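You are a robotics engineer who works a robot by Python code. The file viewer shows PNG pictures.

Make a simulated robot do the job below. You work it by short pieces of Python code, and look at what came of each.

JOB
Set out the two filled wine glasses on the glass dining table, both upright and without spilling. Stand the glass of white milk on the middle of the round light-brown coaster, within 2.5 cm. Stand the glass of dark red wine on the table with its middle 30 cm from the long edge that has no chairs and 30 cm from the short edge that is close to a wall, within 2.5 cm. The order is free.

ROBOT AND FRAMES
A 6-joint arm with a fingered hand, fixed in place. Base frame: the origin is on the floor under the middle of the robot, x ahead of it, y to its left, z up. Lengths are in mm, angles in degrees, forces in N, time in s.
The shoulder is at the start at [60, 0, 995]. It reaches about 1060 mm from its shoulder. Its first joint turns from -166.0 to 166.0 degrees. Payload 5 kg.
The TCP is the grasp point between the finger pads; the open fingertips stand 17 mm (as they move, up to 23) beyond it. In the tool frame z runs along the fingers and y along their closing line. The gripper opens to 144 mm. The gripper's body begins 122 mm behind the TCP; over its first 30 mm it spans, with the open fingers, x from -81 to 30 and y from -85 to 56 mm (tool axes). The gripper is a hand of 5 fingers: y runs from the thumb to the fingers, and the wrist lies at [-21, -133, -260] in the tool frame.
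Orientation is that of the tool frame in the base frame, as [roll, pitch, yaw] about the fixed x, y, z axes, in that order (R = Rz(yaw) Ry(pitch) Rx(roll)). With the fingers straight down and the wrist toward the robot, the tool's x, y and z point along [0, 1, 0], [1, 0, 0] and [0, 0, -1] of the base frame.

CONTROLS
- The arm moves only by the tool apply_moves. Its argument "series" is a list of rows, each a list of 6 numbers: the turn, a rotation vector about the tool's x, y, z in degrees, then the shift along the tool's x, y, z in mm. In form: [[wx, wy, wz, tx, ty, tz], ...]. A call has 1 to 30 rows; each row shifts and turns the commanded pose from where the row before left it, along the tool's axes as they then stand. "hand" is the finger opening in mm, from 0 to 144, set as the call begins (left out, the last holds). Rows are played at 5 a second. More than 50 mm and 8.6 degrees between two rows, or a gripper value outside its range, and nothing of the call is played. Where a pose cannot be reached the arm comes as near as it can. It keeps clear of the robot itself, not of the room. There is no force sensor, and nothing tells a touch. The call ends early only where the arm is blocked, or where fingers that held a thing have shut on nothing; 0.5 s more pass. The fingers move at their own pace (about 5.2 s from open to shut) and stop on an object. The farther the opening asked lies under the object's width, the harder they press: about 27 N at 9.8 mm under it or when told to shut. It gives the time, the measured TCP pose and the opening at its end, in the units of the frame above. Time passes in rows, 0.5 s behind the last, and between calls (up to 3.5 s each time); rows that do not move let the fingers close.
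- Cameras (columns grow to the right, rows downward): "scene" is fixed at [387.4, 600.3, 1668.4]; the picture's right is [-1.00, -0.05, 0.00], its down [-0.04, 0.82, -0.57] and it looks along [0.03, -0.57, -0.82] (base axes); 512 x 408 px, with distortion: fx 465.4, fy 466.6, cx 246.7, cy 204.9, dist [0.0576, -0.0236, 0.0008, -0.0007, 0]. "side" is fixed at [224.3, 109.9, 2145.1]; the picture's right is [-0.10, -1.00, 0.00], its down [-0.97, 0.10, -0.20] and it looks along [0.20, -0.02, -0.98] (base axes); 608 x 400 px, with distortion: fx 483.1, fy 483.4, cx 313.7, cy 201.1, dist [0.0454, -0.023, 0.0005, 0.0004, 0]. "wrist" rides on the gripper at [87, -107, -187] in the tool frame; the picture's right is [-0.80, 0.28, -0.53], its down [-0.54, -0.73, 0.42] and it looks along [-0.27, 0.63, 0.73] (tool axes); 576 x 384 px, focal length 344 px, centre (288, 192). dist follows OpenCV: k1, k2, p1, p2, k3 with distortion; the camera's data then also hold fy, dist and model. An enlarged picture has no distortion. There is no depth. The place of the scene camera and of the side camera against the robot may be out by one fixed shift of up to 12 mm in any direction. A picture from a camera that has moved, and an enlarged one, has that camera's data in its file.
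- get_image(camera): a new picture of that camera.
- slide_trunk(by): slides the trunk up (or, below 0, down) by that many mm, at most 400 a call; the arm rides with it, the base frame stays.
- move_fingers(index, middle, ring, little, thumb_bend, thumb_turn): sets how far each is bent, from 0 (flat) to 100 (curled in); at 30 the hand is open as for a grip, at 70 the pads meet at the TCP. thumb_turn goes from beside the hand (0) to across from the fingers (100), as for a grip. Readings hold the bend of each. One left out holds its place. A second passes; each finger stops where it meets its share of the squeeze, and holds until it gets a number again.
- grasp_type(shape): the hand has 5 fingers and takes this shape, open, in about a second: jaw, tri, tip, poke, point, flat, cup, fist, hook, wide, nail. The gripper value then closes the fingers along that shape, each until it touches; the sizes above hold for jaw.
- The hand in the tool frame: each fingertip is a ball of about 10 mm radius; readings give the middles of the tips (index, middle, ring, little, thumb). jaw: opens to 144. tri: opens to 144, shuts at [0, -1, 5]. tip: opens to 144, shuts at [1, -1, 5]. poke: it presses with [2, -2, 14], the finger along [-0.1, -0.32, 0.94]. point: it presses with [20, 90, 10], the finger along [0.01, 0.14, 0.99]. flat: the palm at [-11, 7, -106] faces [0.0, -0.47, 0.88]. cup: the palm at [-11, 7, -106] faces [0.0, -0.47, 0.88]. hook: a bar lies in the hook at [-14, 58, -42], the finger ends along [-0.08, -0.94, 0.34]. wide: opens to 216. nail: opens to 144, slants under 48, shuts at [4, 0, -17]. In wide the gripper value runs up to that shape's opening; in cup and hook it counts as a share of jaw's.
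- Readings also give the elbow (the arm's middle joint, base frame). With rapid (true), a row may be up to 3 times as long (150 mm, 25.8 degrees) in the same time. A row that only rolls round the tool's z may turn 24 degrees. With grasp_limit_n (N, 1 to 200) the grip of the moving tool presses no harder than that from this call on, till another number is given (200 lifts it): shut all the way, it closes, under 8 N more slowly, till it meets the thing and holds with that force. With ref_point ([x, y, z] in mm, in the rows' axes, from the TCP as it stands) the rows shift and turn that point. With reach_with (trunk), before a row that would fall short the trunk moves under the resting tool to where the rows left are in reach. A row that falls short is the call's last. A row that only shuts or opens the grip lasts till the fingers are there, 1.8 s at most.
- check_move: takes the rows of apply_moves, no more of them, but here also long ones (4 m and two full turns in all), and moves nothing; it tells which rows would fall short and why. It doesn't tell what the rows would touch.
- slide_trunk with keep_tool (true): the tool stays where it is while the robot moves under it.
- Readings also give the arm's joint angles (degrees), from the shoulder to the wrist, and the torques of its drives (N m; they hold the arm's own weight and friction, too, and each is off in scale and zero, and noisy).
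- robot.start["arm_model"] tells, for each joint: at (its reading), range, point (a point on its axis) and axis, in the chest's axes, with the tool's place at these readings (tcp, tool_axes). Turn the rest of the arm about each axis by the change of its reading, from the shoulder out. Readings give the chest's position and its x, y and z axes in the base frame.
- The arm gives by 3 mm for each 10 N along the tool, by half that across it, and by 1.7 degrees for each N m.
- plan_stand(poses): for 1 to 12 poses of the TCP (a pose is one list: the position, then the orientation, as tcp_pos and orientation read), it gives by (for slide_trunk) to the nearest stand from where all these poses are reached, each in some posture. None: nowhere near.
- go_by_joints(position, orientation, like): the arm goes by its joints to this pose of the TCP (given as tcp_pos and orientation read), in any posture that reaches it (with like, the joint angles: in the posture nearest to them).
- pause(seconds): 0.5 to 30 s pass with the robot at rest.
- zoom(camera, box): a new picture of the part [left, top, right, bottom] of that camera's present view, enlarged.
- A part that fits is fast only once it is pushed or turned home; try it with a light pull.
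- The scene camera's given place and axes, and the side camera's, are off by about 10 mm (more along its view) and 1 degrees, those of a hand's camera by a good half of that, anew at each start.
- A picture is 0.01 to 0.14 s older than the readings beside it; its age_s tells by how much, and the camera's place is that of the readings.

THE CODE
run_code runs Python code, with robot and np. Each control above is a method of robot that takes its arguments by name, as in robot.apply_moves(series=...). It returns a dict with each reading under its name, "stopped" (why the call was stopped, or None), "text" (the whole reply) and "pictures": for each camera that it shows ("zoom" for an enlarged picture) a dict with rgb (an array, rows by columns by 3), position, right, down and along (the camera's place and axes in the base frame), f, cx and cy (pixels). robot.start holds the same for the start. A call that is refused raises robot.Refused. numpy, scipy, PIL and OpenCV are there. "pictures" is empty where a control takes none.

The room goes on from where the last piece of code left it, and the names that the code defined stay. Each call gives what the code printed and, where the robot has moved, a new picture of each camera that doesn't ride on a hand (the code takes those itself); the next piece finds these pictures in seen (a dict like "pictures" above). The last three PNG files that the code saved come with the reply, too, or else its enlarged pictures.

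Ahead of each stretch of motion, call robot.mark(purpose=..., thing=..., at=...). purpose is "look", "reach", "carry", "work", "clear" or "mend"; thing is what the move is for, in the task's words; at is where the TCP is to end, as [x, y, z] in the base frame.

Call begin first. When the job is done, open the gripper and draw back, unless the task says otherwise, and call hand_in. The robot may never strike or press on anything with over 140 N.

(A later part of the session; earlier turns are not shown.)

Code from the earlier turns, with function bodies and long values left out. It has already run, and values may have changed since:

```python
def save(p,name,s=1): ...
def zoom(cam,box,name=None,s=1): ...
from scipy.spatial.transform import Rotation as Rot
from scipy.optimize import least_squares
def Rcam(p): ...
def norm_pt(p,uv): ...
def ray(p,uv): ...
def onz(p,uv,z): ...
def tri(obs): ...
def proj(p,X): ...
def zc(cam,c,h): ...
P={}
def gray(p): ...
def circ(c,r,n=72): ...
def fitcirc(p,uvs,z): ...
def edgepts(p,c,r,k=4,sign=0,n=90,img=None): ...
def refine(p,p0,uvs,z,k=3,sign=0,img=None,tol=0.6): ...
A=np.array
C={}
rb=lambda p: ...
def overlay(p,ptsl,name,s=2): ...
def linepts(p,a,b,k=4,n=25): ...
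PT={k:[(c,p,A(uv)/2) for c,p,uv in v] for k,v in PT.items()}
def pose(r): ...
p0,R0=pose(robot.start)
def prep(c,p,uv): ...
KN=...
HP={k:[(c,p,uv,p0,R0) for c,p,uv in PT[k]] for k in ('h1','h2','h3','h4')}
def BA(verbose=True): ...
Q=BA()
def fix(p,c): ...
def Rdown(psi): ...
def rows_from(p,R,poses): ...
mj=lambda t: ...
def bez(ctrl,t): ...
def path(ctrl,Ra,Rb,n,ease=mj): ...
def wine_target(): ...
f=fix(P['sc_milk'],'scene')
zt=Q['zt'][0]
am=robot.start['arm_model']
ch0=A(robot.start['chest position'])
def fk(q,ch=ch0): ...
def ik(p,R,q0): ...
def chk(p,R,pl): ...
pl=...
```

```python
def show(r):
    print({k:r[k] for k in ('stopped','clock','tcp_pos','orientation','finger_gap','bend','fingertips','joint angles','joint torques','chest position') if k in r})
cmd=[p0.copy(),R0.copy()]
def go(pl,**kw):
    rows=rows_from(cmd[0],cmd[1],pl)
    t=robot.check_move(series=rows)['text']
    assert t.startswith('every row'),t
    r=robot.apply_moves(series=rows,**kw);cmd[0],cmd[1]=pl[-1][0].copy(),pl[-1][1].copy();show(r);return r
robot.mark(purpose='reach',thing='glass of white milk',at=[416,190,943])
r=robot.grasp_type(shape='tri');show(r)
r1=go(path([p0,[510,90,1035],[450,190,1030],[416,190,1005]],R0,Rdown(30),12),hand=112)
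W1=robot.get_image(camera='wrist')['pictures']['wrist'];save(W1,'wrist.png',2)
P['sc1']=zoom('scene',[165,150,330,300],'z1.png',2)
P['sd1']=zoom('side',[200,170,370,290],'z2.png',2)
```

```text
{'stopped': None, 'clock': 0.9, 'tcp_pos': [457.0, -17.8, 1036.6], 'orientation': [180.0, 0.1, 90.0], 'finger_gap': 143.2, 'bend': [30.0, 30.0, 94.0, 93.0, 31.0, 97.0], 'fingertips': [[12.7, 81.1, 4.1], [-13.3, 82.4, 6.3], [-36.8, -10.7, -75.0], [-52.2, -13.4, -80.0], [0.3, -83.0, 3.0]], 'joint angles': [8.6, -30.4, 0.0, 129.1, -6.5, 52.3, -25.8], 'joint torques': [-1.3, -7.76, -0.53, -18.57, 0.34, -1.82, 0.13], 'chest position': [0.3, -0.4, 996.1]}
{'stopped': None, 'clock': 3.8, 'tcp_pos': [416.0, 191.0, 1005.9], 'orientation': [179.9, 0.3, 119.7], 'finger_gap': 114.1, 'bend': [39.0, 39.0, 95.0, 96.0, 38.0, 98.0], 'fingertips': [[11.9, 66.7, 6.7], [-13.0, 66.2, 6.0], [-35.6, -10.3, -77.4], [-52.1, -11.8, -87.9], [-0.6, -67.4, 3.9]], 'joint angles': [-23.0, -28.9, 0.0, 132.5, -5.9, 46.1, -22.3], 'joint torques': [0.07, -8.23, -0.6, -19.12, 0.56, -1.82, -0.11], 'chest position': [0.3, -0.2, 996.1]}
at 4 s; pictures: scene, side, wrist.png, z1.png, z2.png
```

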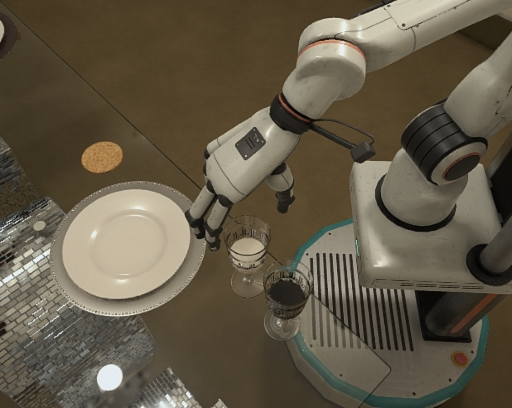

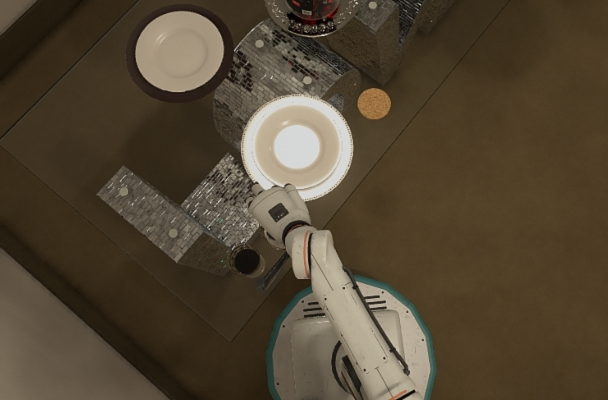

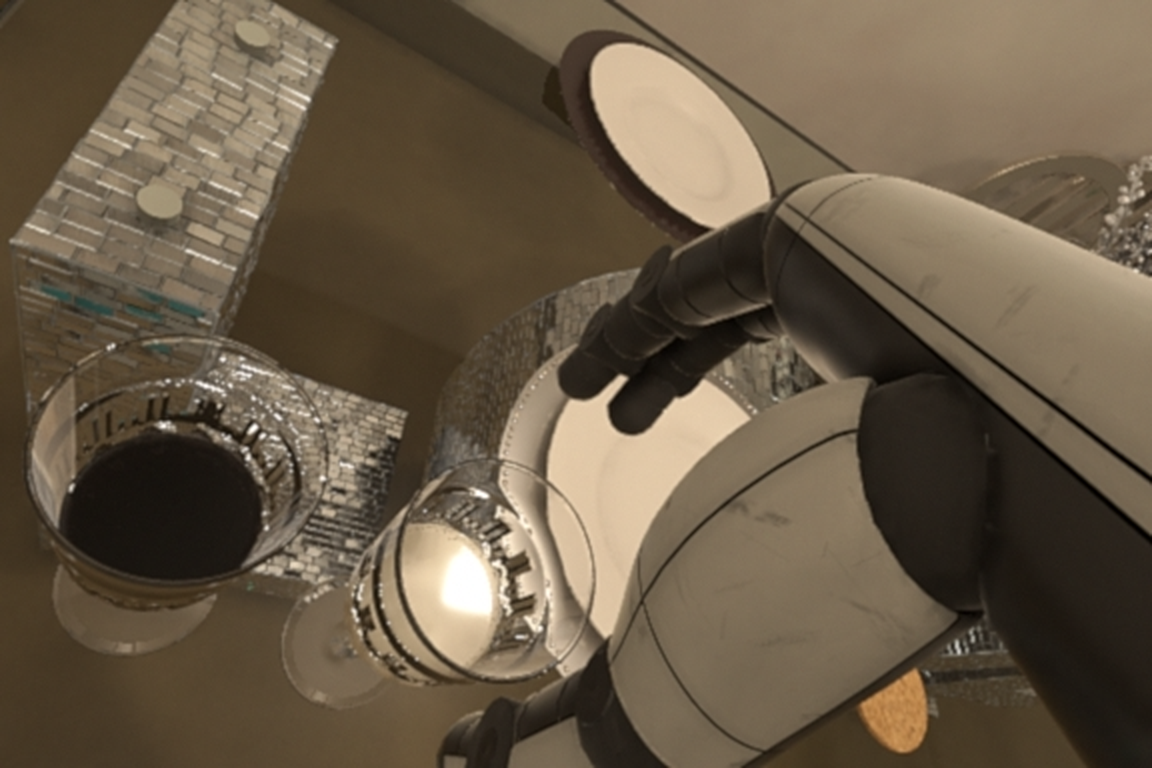

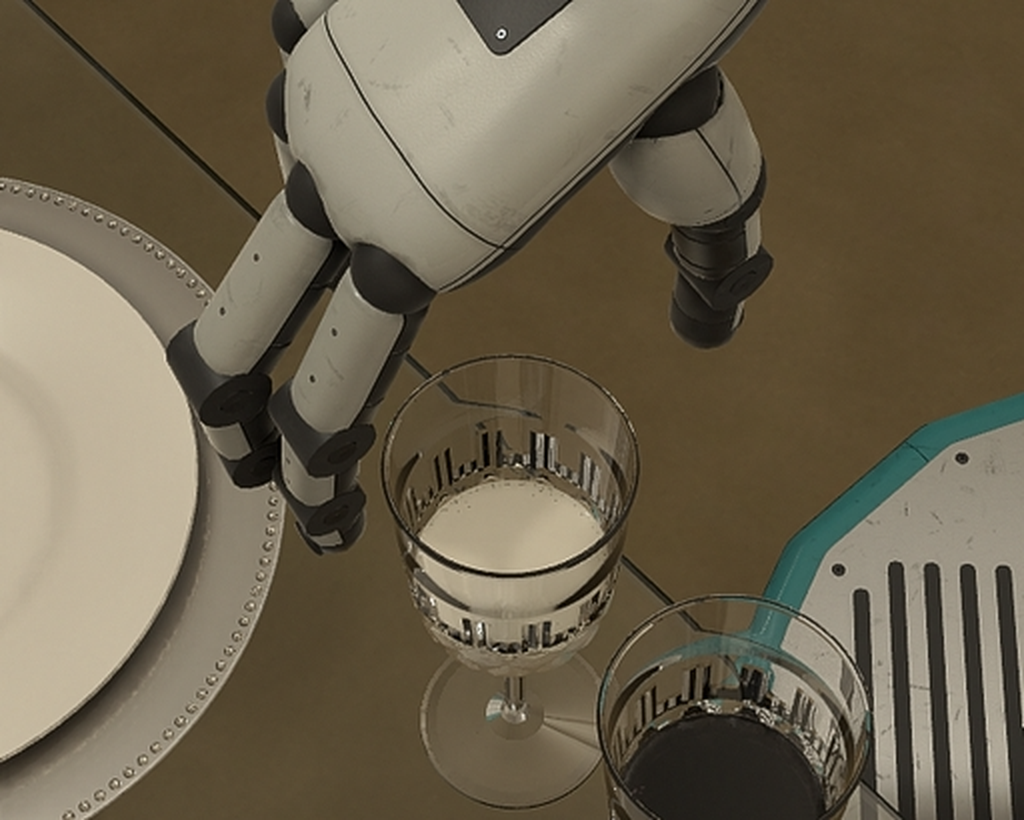

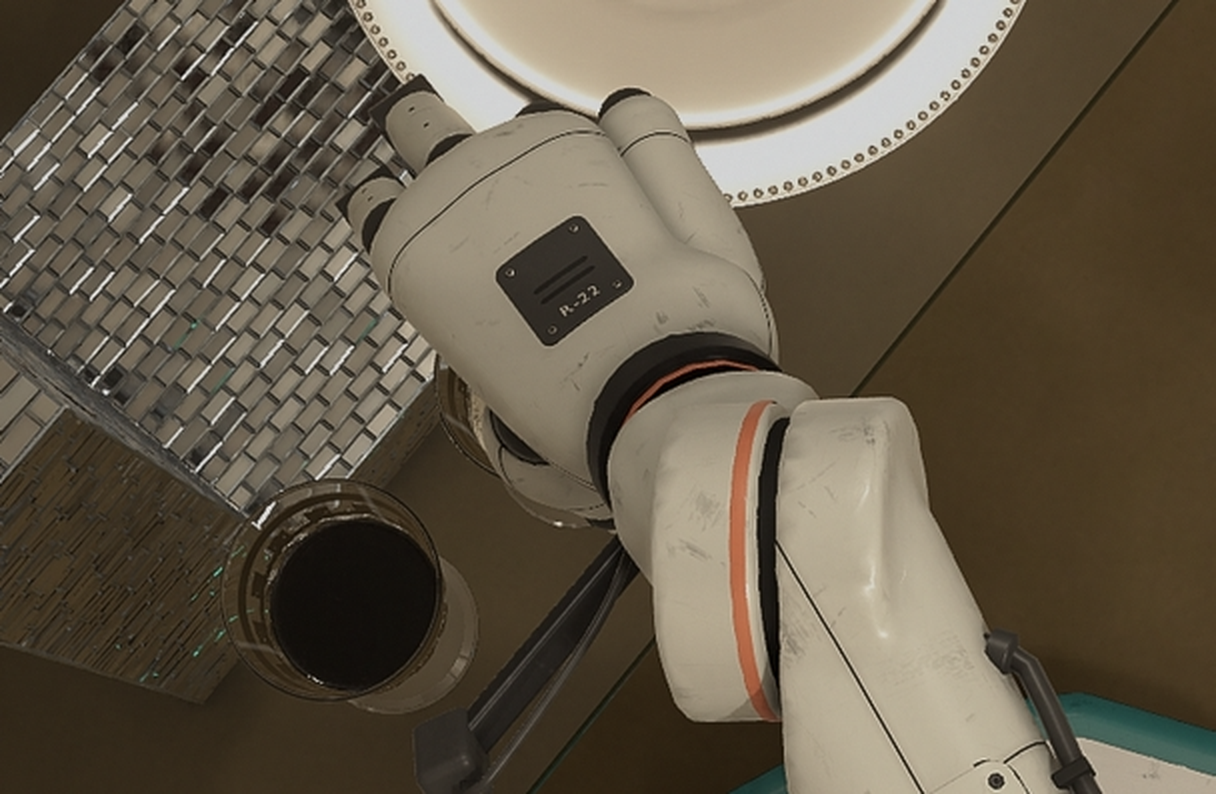

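```python
p1,R1=pose(r1);tips1=p1+A(r1['fingertips'])@R1.T
P['w1_ch']=zoom('wrist',[420,50,576,154],'z1.png',2)
P['w1']=zoom('wrist',[0,150,351,384])
f=fix(P['w1'],'wrist');zt=Q['zt'][0];g=Q['g']
overlay(f,[(proj(f,circ([*Q[k],zt+h],r,60)),'red') for k in ('milk','wine') for h,r in ((g[0],g[1]),(1,g[2]))]+[(proj(f,tips1),'lime')],'z2.png')
P['sc1h']=zoom('scene',[225,90,385,218],'z3.png',2)
print(proj(fix(P['sc1'],'scene'),tips1)*2, proj(fix(P['sc1h'],'scene'),[p1+R1@Q[k] for k in HP]+[W1['position'],f['position']])*2,proj(fix(P['sd1'],'side'),[p1+R1@Q[k] for k in HP])*2)
```

```text
[[326.37 520.02]
 [293.37 453.48]
 [483.68 139.86]
 [462.15  74.67]
 [701.47 312.4 ]] [[128.3  422.41]
 [ 77.75 345.71]
 [235.09 330.39]
 [182.63 253.6 ]
 [805.42 467.1 ]
 [768.49 488.06]] [[507.43 268.69]
 [571.68 223.8 ]
 [550.09 326.3 ]
 [614.59 280.53]]
at 4 s; pictures: z1.png, z2.png, z3.png
```

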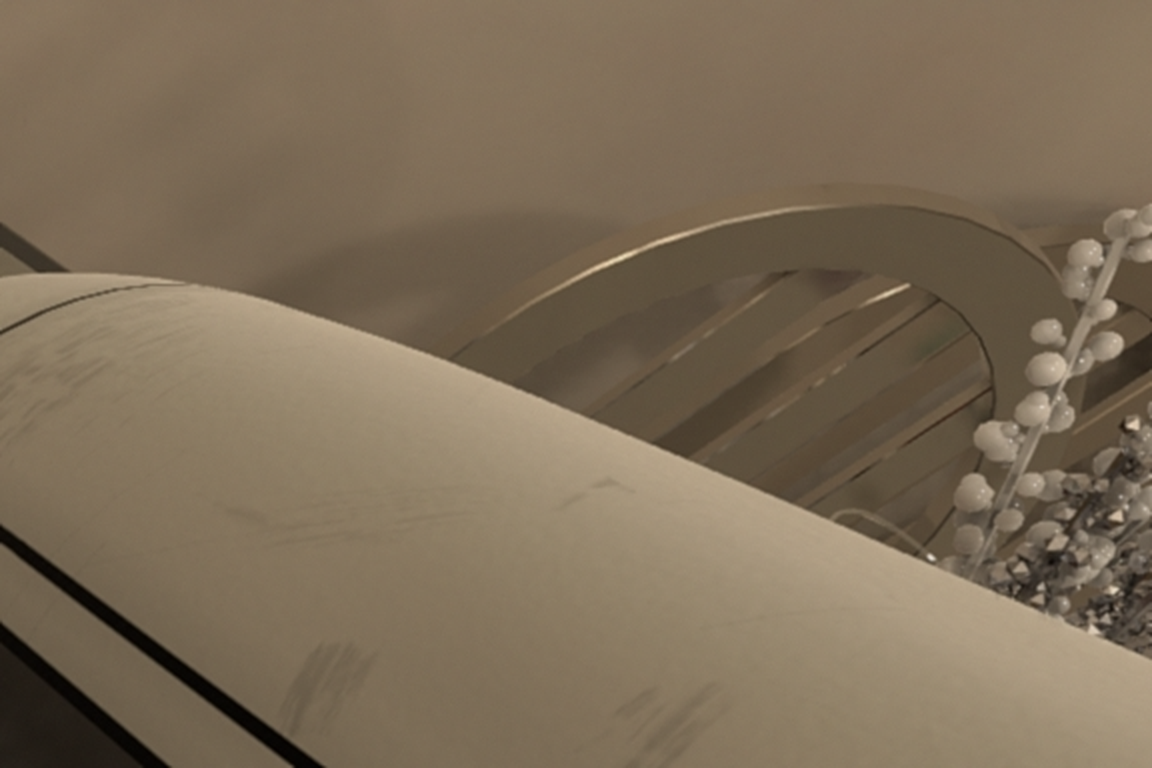

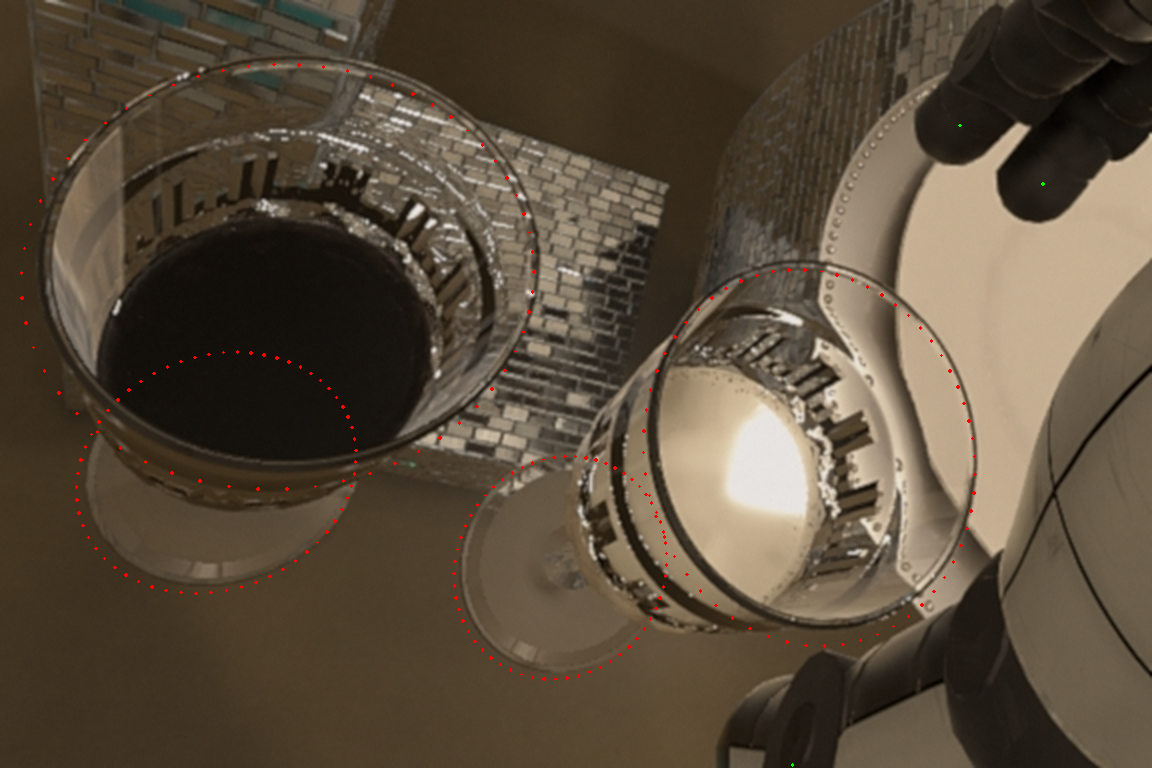

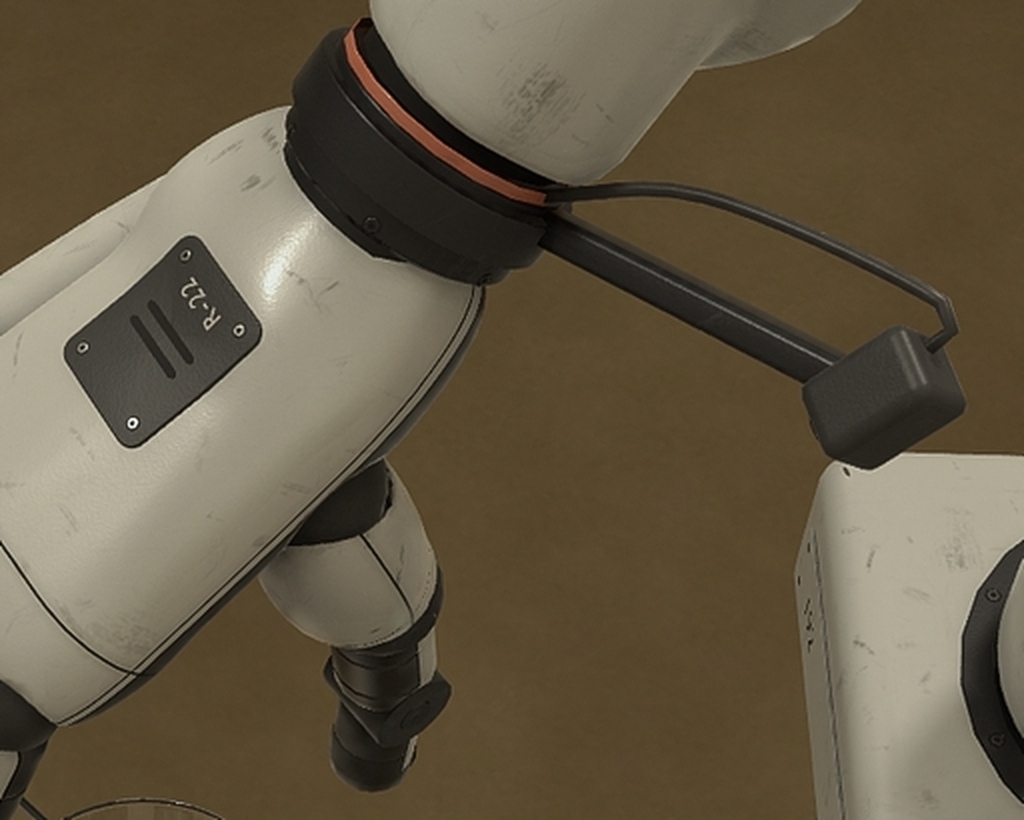

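```python
KN.pop(2)
KN+=[('scene',P['sc1'],A((707,313))/2,tips1[4],0.8),('scene',P['sc1'],A((331,519))/2,tips1[0],1.0),
     ('wrist',P['w1'],A((956,124))/2,tips1[0],0.8),('wrist',P['w1'],A((1039,181))/2,tips1[1],0.8)]
for k,a,b in zip(HP,[(132,423),(82,347),(239,330),(185,255)],[(511,272),(575,228),(553,329),(617,284)]):
    HP[k]+=[('scene',P['sc1h'],A(a)/2,p1,R1),('side',P['sd1'],A(b)/2,p1,R1)]
w=P['w1']
C['mrim'].append(('wrist',w,refine(w,w,A([(645,415),(795,260),(978,465),(835,628),(900,292),(700,565)])/2,961,3,1,tol=1)))
C['wrim'].append(('wrist',w,refine(w,w,A([(38,270),(300,55),(541,260),(280,473),(100,405),(460,412)])/2,961,3,1,tol=1)))
C['mfoot'].append(('wrist',w,A([(461,570),(480,635),(555,673),(620,655),(490,497)])/2))
C['wfoot'].append(('wrist',w,A([(85,485),(115,552),(200,585),(290,560),(345,505)])/2))
P['w1c']=zoom('wrist',[390,304,510,384],'z1.png',2)
P['w1L']=zoom('wrist',[0,0,210,140],'z2.png',2)
P['sdL']=zoom('side',[85,160,230,255],'z3.png',2)
Q=BA();print(wine_target())
```

```text
[412.71 190.78  41.64] 90 90 0.19
[341.5  276.54  41.53] 89 89 0.13
cam [-3.58  1.28  4.58 -0.58 -0.24  0.53 -3.29  0.38 -4.13  0.14  0.13  0.28  1.1  -3.07  5.92 -0.21  0.22 -0.28] +- [3.53 3.55 4.29 0.08 0.08 0.09 3.94 3.43 4.19 0.06 0.06 0.1  0.52 0.61 0.85 0.1  0.08 0.09]
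shift [ 2.91  3.9  -0.66] +- [3.53 3.89 3.92]
zt [770.74] +- [1.42]
corner [142.18 353.76 -45.02] +- [0.84 0.91 0.1 ]
plate [677.65 118.2  799.35 133.43] +- [0.92 0.81 1.28 0.3 ]
charger [675.62 117.52 788.25 165.33] +- [0.92 0.79 1.32 0.35]
coaster [ 791.14 -127.33   49.97    4.58] +- [1.11 1.25 0.16 0.8 ]
milk [417.05 191.47] +- [0.55 0.43]
wine [346.45 276.3 ] +- [0.59 0.45]
g [191.4   41.03  36.26] +- [0.98 0.11 0.15]
s1 [232.54 156.23 261.35] +- [1.05 1.05 5.2 ]
s2 [149.63 236.86 261.52] +- [1.23 1.05 5.31]
s3 [-50.95 276.66 261.28] +- [1.79 1.24 5.31]
p1 [897.44  64.4  755.29] +- [1.64 1.27 1.99]
p2 [1036.05  202.52  754.72] +- [2.21 1.39 2.13]
p3 [1131.   -168.79  755.11] +- [2.26 1.92 2.1 ]
bar [1073.78   47.37  838.68] +- [2.26 1.52 2.01]
h1 [  -6.34   -0.59 -161.29] +- [0.85 0.63 1.34]
h2 [ -30.61   -0.67 -161.47] +- [0.87 0.63 1.37]
h3 [  -6.18  -26.21 -177.91] +- [0.83 0.63 1.28]
h4 [ -30.22  -26.13 -178.47] +- [0.85 0.63 1.34]
{'prior': 3.1, ('plate', 0): 2.0, ('plate', 1): 3.3, ('charger', 0): 3.0, ('charger', 1): 1.5, ('charger', 2): 3.8, ('coaster', 0): 1.2, ('coaster', 1): 1.0, ('mrim', 0): 1.6, ('mrim', 1): 1.2, ('mrim', 2): 1.9, ('wrim', 0): 1.8, ('wrim', 1): 0.6, ('wrim', 2): 1.8, ('mfoot', 0): 2.3, ('mfoot', 1): 1.1, ('mfoot', 2): 4.1, ('wfoot', 0): 2.6, ('wfoot', 1): 1.7, ('wfoot', 2): 1.8, ('long', 0): 0.3, ('long', 1): 0.3, ('long', 2): 0.2, ('long', 3): 0.7, ('long', 4): 0.4, ('short', 0): 0.8, ('short', 1): 0.3, ('short', 2): 0.3, ('s1', 0): 0.1, ('s1', 1): 0.1, ('s2', 0): 0.2, ('s2', 1): 0.2, ('s3', 0): 0.1, ('s3', 1): 0.1, ('p1', 0): 1.2, ('p1', 1): 1.1, ('p1', 2): 0.9, ('p2', 0): 0.2, ('p2', 1): 0.2, ('p3', 0): 0.0, ('p3', 1): 0.1, ('bar', 0): 0.0, ('bar', 1): 0.0, 'pegs': 0.3, ('h1', 0): 0.6, ('h1', 1): 0.6, ('h1', 2): 0.6, ('h1', 3): 0.2, ('h2',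 0): 0.5, ('h2', 1): 0.6, ('h2', 2): 0.7, ('h2', 3): 0.2, ('h3', 0): 0.6, ('h3', 1): 0.4, ('h3', 2): 0.4, ('h3', 3): 0.3, ('h4', 0): 0.5, ('h4', 1): 0.7, ('h4', 2): 0.8, ('h4', 3): 0.1, ('kn', 0): 0.6, ('kn', 1): 1.4, ('kn', 2): 0.8, ('kn', 3): 1.1, ('kn', 4): 1.3, ('kn', 5): 0.4, ('kn', 6): 0.3, ('kn', 7): 0.4}
[565.03 353.63]
at 4 s; pictures: z1.png, z2.png, z3.png
```

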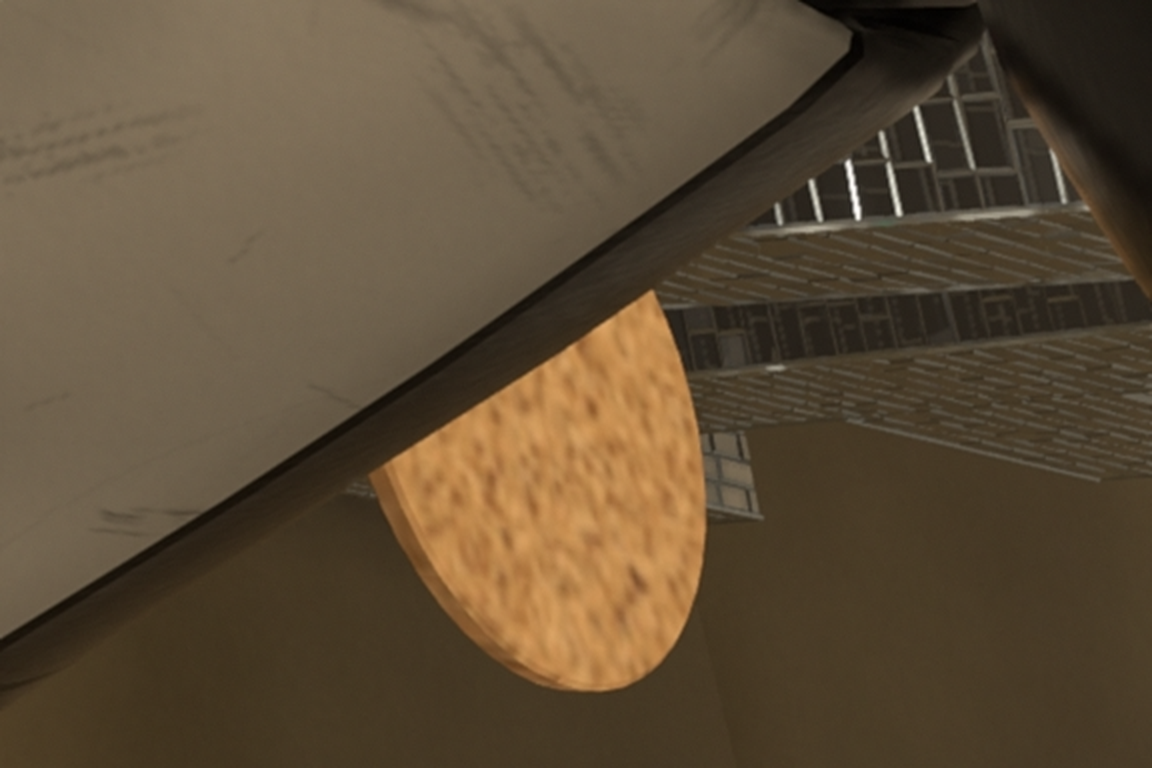

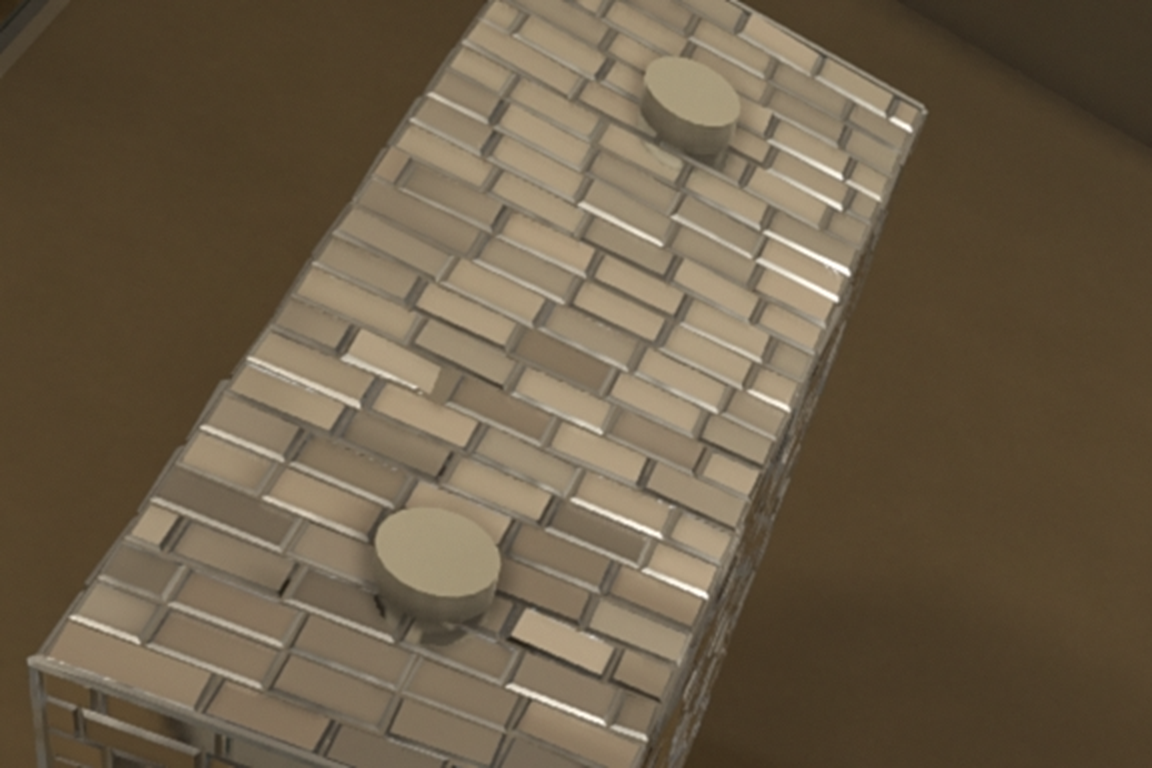

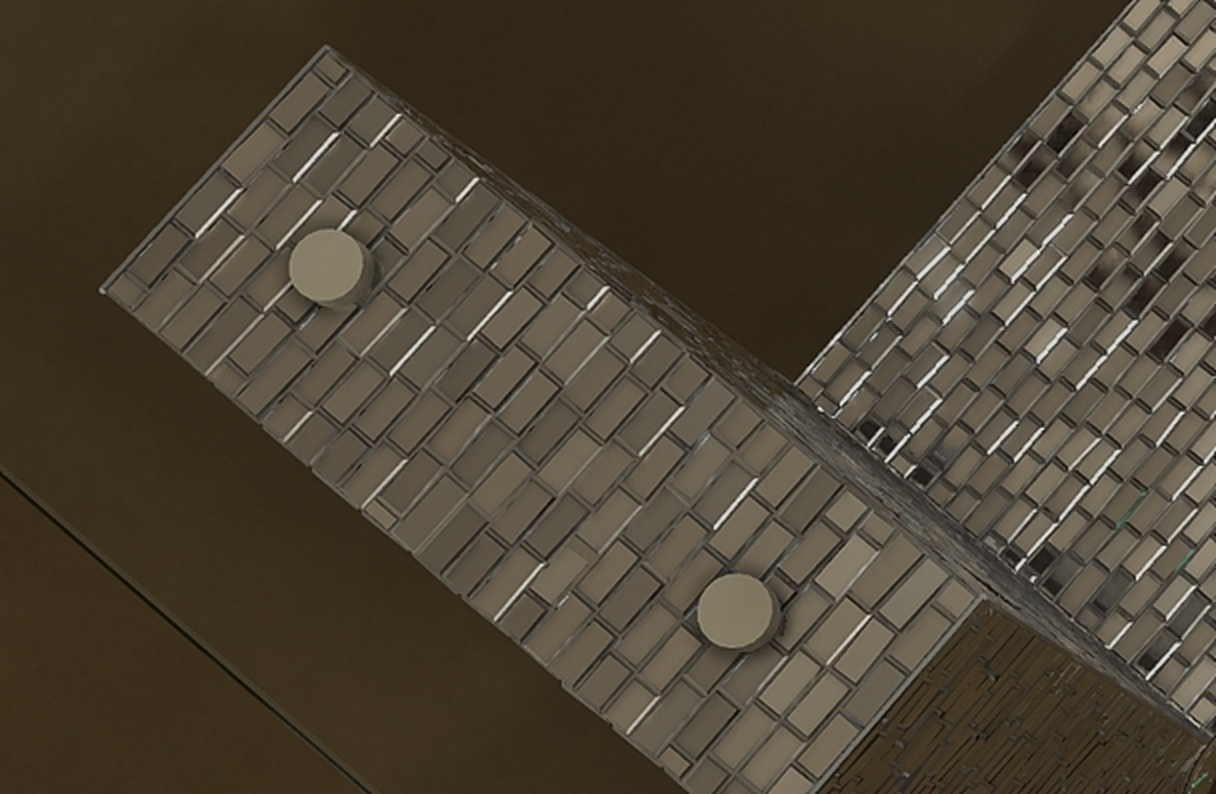

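```python
PT['l1']=[('wrist',P['w1L'],A((438,552))/2),('side',P['sdL'],A((735,611))/2)]
PT['l2']=[('wrist',P['w1L'],A((691,91))/2),('side',P['sdL'],A((326,265))/2)]
C['coaster'].append(('wrist',P['w1c'],A([(655,295),(690,390),(706,510),(690,620),(650,675),(590,688),(392,465),(450,585),(520,662)])/2))
Q=BA(False);print({k:Q[k] for k in ('zt','corner','coaster','milk','wine','g','l1','l2')},wine_target())
f=fix(P['w1c'],'wrist');X=onz(f,A((392,462))/2,775.5);print([proj(f,X-A([0,0,t]))*2 for t in (4,5,6)])
m=Q['milk']
robot.mark(purpose='reach',thing='glass of white milk',at=[float(m[0]),float(m[1]),944])
r2=go(path([cmd[0],[m[0],m[1]-0.3,980],[m[0],m[1]-0.3,944]],cmd[1],Rdown(30),6),hand=102)
P['sc2']=zoom('scene',[180,180,330,305],'z1.png',2)
P['w2']=zoom('wrist',[130,140,430,384],'z2.png',2)
```

```text
{'zt': array([770.79]), 'corner': array([142.17, 353.82, -45.02]), 'coaster': array([ 791.24, -127.26,   49.91,    4.74]), 'milk': array([417.02, 191.52]), 'wine': array([346.42, 276.38]), 'g': array([191.36,  41.04,  36.25]), 'l1': array([463.08, 499.  , 756.66]), 'l2': array([601.35, 637.41, 755.55])} [565.02 353.69]
[array([[373.25, 463.72]]), array([[368.59, 464.14]]), array([[363.94, 464.57]])]
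{'stopped': None, 'clock': 5.9, 'tcp_pos': [416.7, 188.8, 944.3], 'orientation': [179.9, 0.2, 119.7], 'finger_gap': 103.0, 'bend': [42.0, 42.0, 95.0, 96.0, 41.0, 99.0], 'fingertips': [[12.5, 60.5, 5.0], [-12.8, 60.8, 5.2], [-35.6, -10.3, -77.4], [-52.1, -11.6, -88.3], [-0.4, -62.1, 3.8]], 'joint angles': [-22.8, -26.1, 0.0, 139.3, -0.9, 34.9, -21.6], 'joint torques': [-1.49, -9.74, -0.57, -18.4, 0.58, -1.75, 0.09], 'chest position': [0.3, -0.2, 996.1]}
at 6 s; pictures: scene, side, z1.png, z2.png
```

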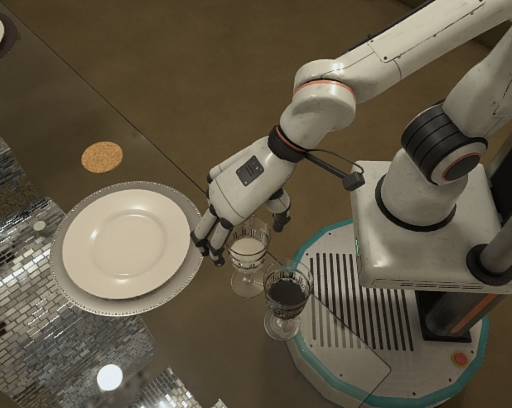

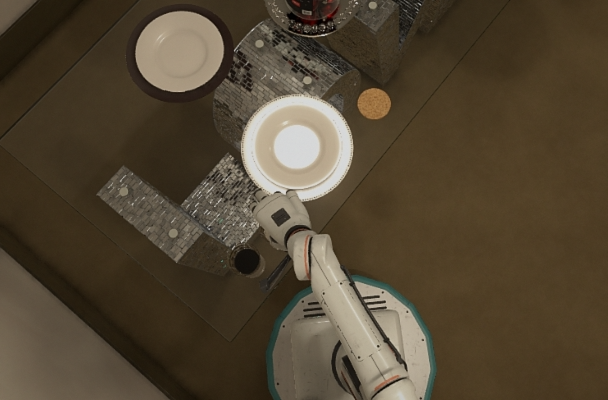

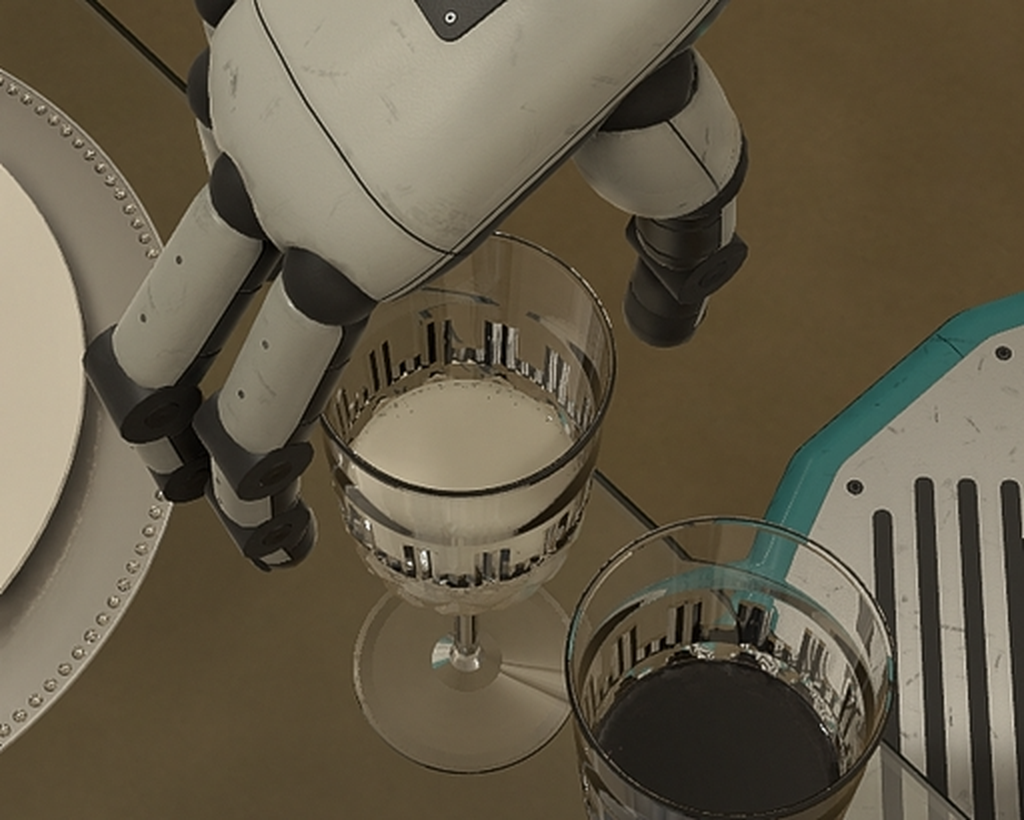

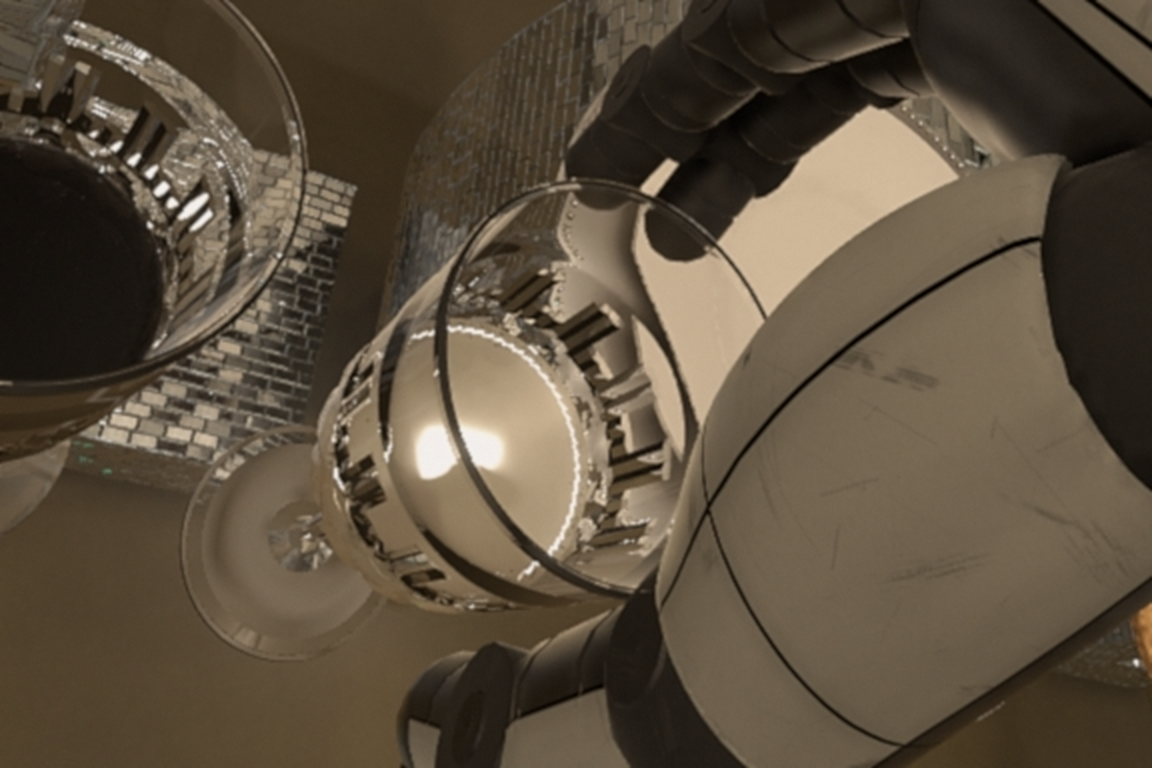

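```python
p2,R2=pose(r2);tips2=p2+A(r2['fingertips'])@R2.T
print(proj(fix(P['sc2'],'scene'),list(tips2[[0,4]])+[p2+R2@Q['h1']])*2)
def fit_glass(rims,feet,x0):
    g=Q['g']
    def f(x):
        ax=A([x[3],x[4],1.]);ax/=np.linalg.norm(ax);out=[]
        for obs,c,r in ((rims,x[:3],g[1]),(feet,x[:3]-ax*(g[0]-1),g[2])):
            for p,uv in obs:
                n=norm_pt(p,uv);d=np.c_[n,np.ones(len(n))]@Rcam(p).T;o=A(p['position'])
                X=o+d*(((c-o)@ax)/(d@ax))[:,None];out.append((np.linalg.norm(X-c,axis=1)-r)*min(1,np.sqrt(8/len(X))))
        return np.concatenate(out+[x[3:]*0.5])
    r=least_squares(f,np.r_[x0,0,0],loss='soft_l1',f_scale=0.5);x=r.x;ax=A([x[3],x[4],1.]);ax/=np.linalg.norm(ax)
    print('rim',x[:3],'foot',x[:3]-ax*g[0],'tilt',np.degrees(x[3:]),'rms',r.fun.std().round(2));return x[:3],ax
w=fix(P['w2'],'wrist')
c,ax=fit_glass([(w,A([(433,345),(470,235),(580,177),(700,228),(762,305),(470,482),(540,563),(620,597)])/2)],[(w,A([(180,545),(205,620),(285,661),(350,643),(215,462)])/2)],[417,191,962])
print((c-p2)@R2)
```

```text
[[282.17 522.8 ]
 [663.04 301.43]
 [450.89   9.25]]
rim [415.76 193.51 962.94] foot [415.96 192.33 771.59] tilt [-0.06  0.35] rms 0.18
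[  4.49   1.55 -18.66]
at 6 s; pictures: none, as the robot has not moved
```

```python
tgt=cmd[0]+cmd[1]@A([1.5,0.7,0])
r3=go([(tgt,cmd[1])]*7,hand=0,grasp_limit_n=12)
P['sc3']=zoom('scene',[180,180,330,305],'z1.png',2)
P['w3']=zoom('wrist',[130,140,430,384],'z2.png',2)
```

```text
{'stopped': None, 'clock': 7.8, 'tcp_pos': [416.8, 189.9, 943.8], 'orientation': [180.0, 0.2, 119.8], 'finger_gap': 67.5, 'bend': [52.0, 52.0, 97.0, 98.0, 50.0, 100.0], 'fingertips': [[11.4, 42.1, 4.9], [-12.4, 41.8, 4.4], [-36.4, -10.0, -83.0], [-51.5, -10.6, -91.4], [-0.4, -46.6, 3.8]], 'joint angles': [-23.0, -26.0, 0.0, 139.3, -1.2, 34.8, -21.1], 'joint torques': [-0.44, -9.08, -0.3, -18.8, 0.47, -1.92, 0.08], 'chest position': [0.4, -0.1, 996.1]}
at 8 s; pictures: scene, side, z1.png, z2.png
```

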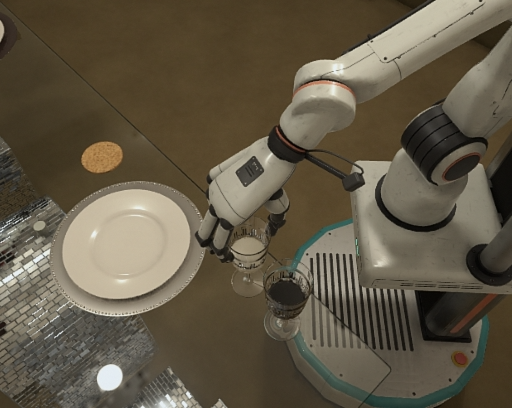

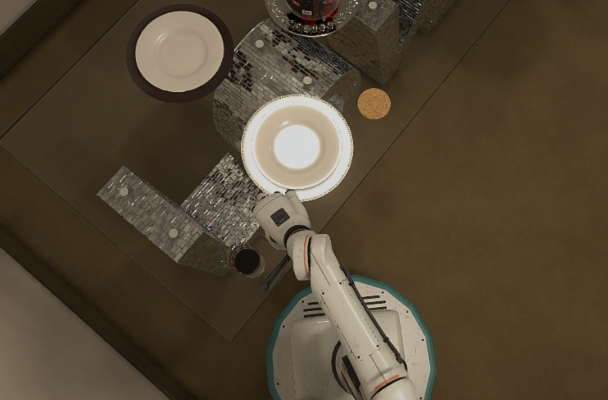

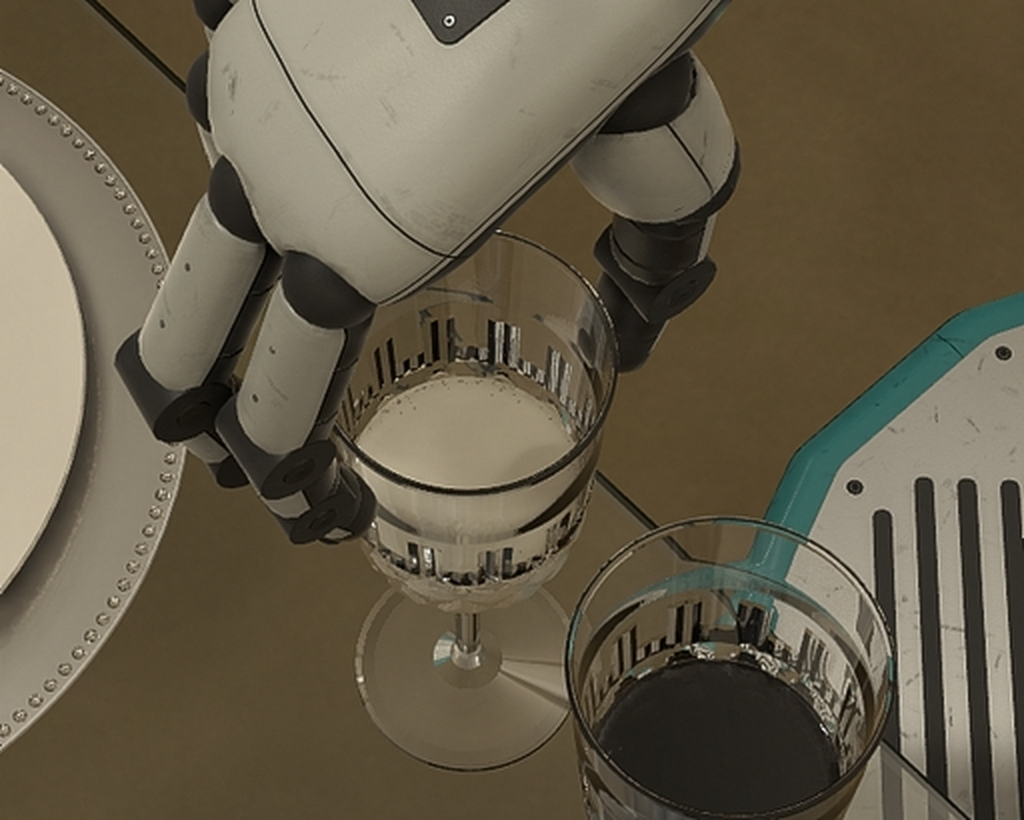

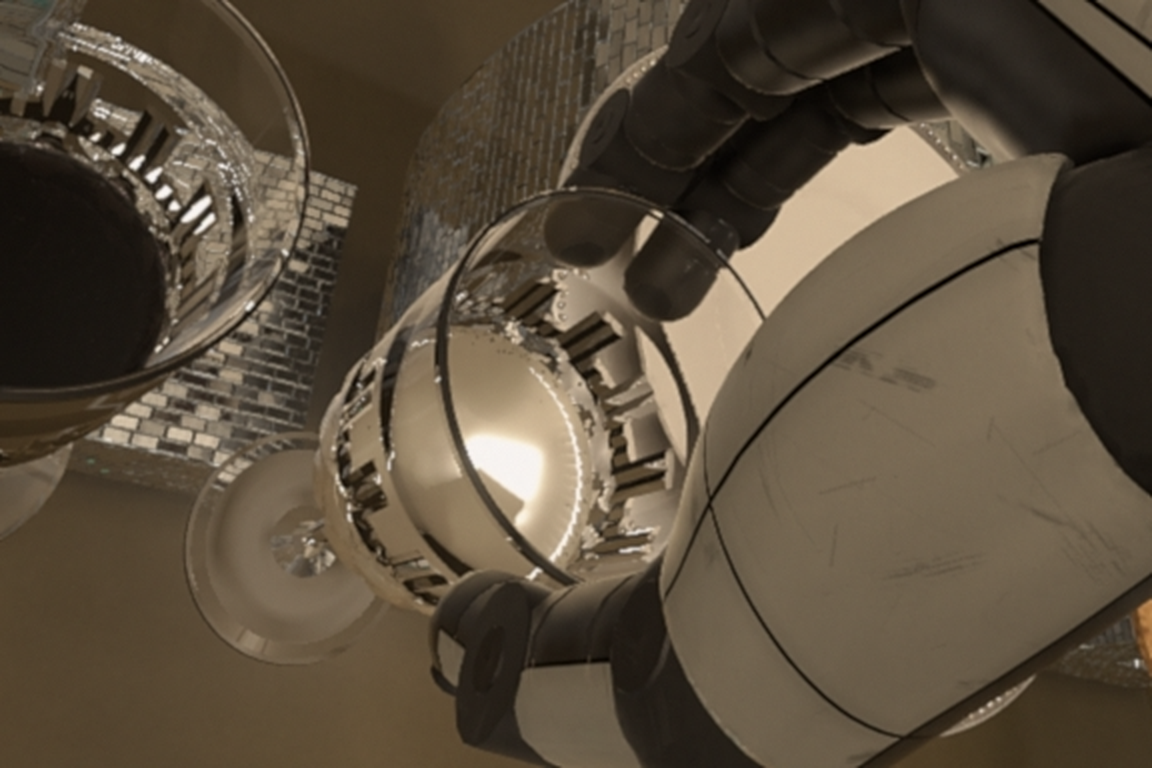

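```python
p3,R3=pose(r3)
co=Q['coaster'][:2]
robot.mark(purpose='carry',thing='glass of white milk',at=[float(co[0]),float(co[1]),948])
a=cmd[0].copy()
r4=go(path([a,a+[0,0,40],a+[8,-4,55]],cmd[1],cmd[1],8))
P['sc4']=zoom('scene',[180,170,330,295],'z1.png',2)
P['w4']=zoom('wrist',[130,140,430,384],'z2.png',2)
```

```text
{'stopped': None, 'clock': 9.6, 'tcp_pos': [423.1, 187.1, 1000.0], 'orientation': [180.0, 0.2, 119.8], 'finger_gap': 65.9, 'bend': [53.0, 53.0, 100.0, 100.0, 52.0, 100.0], 'fingertips': [[12.0, 41.0, 4.7], [-12.6, 41.4, 6.2], [-36.0, -6.7, -92.7], [-52.8, -7.9, -99.7], [-0.4, -46.6, 3.8]], 'joint angles': [-21.9, -27.5, 0.0, 132.3, -4.3, 44.9, -23.9], 'joint torques': [-1.48, -9.11, -0.59, -18.78, 0.49, -1.88, 0.0], 'chest position': [0.4, -0.1, 996.1]}
at 10 s; pictures: scene, side, z1.png, z2.png
```

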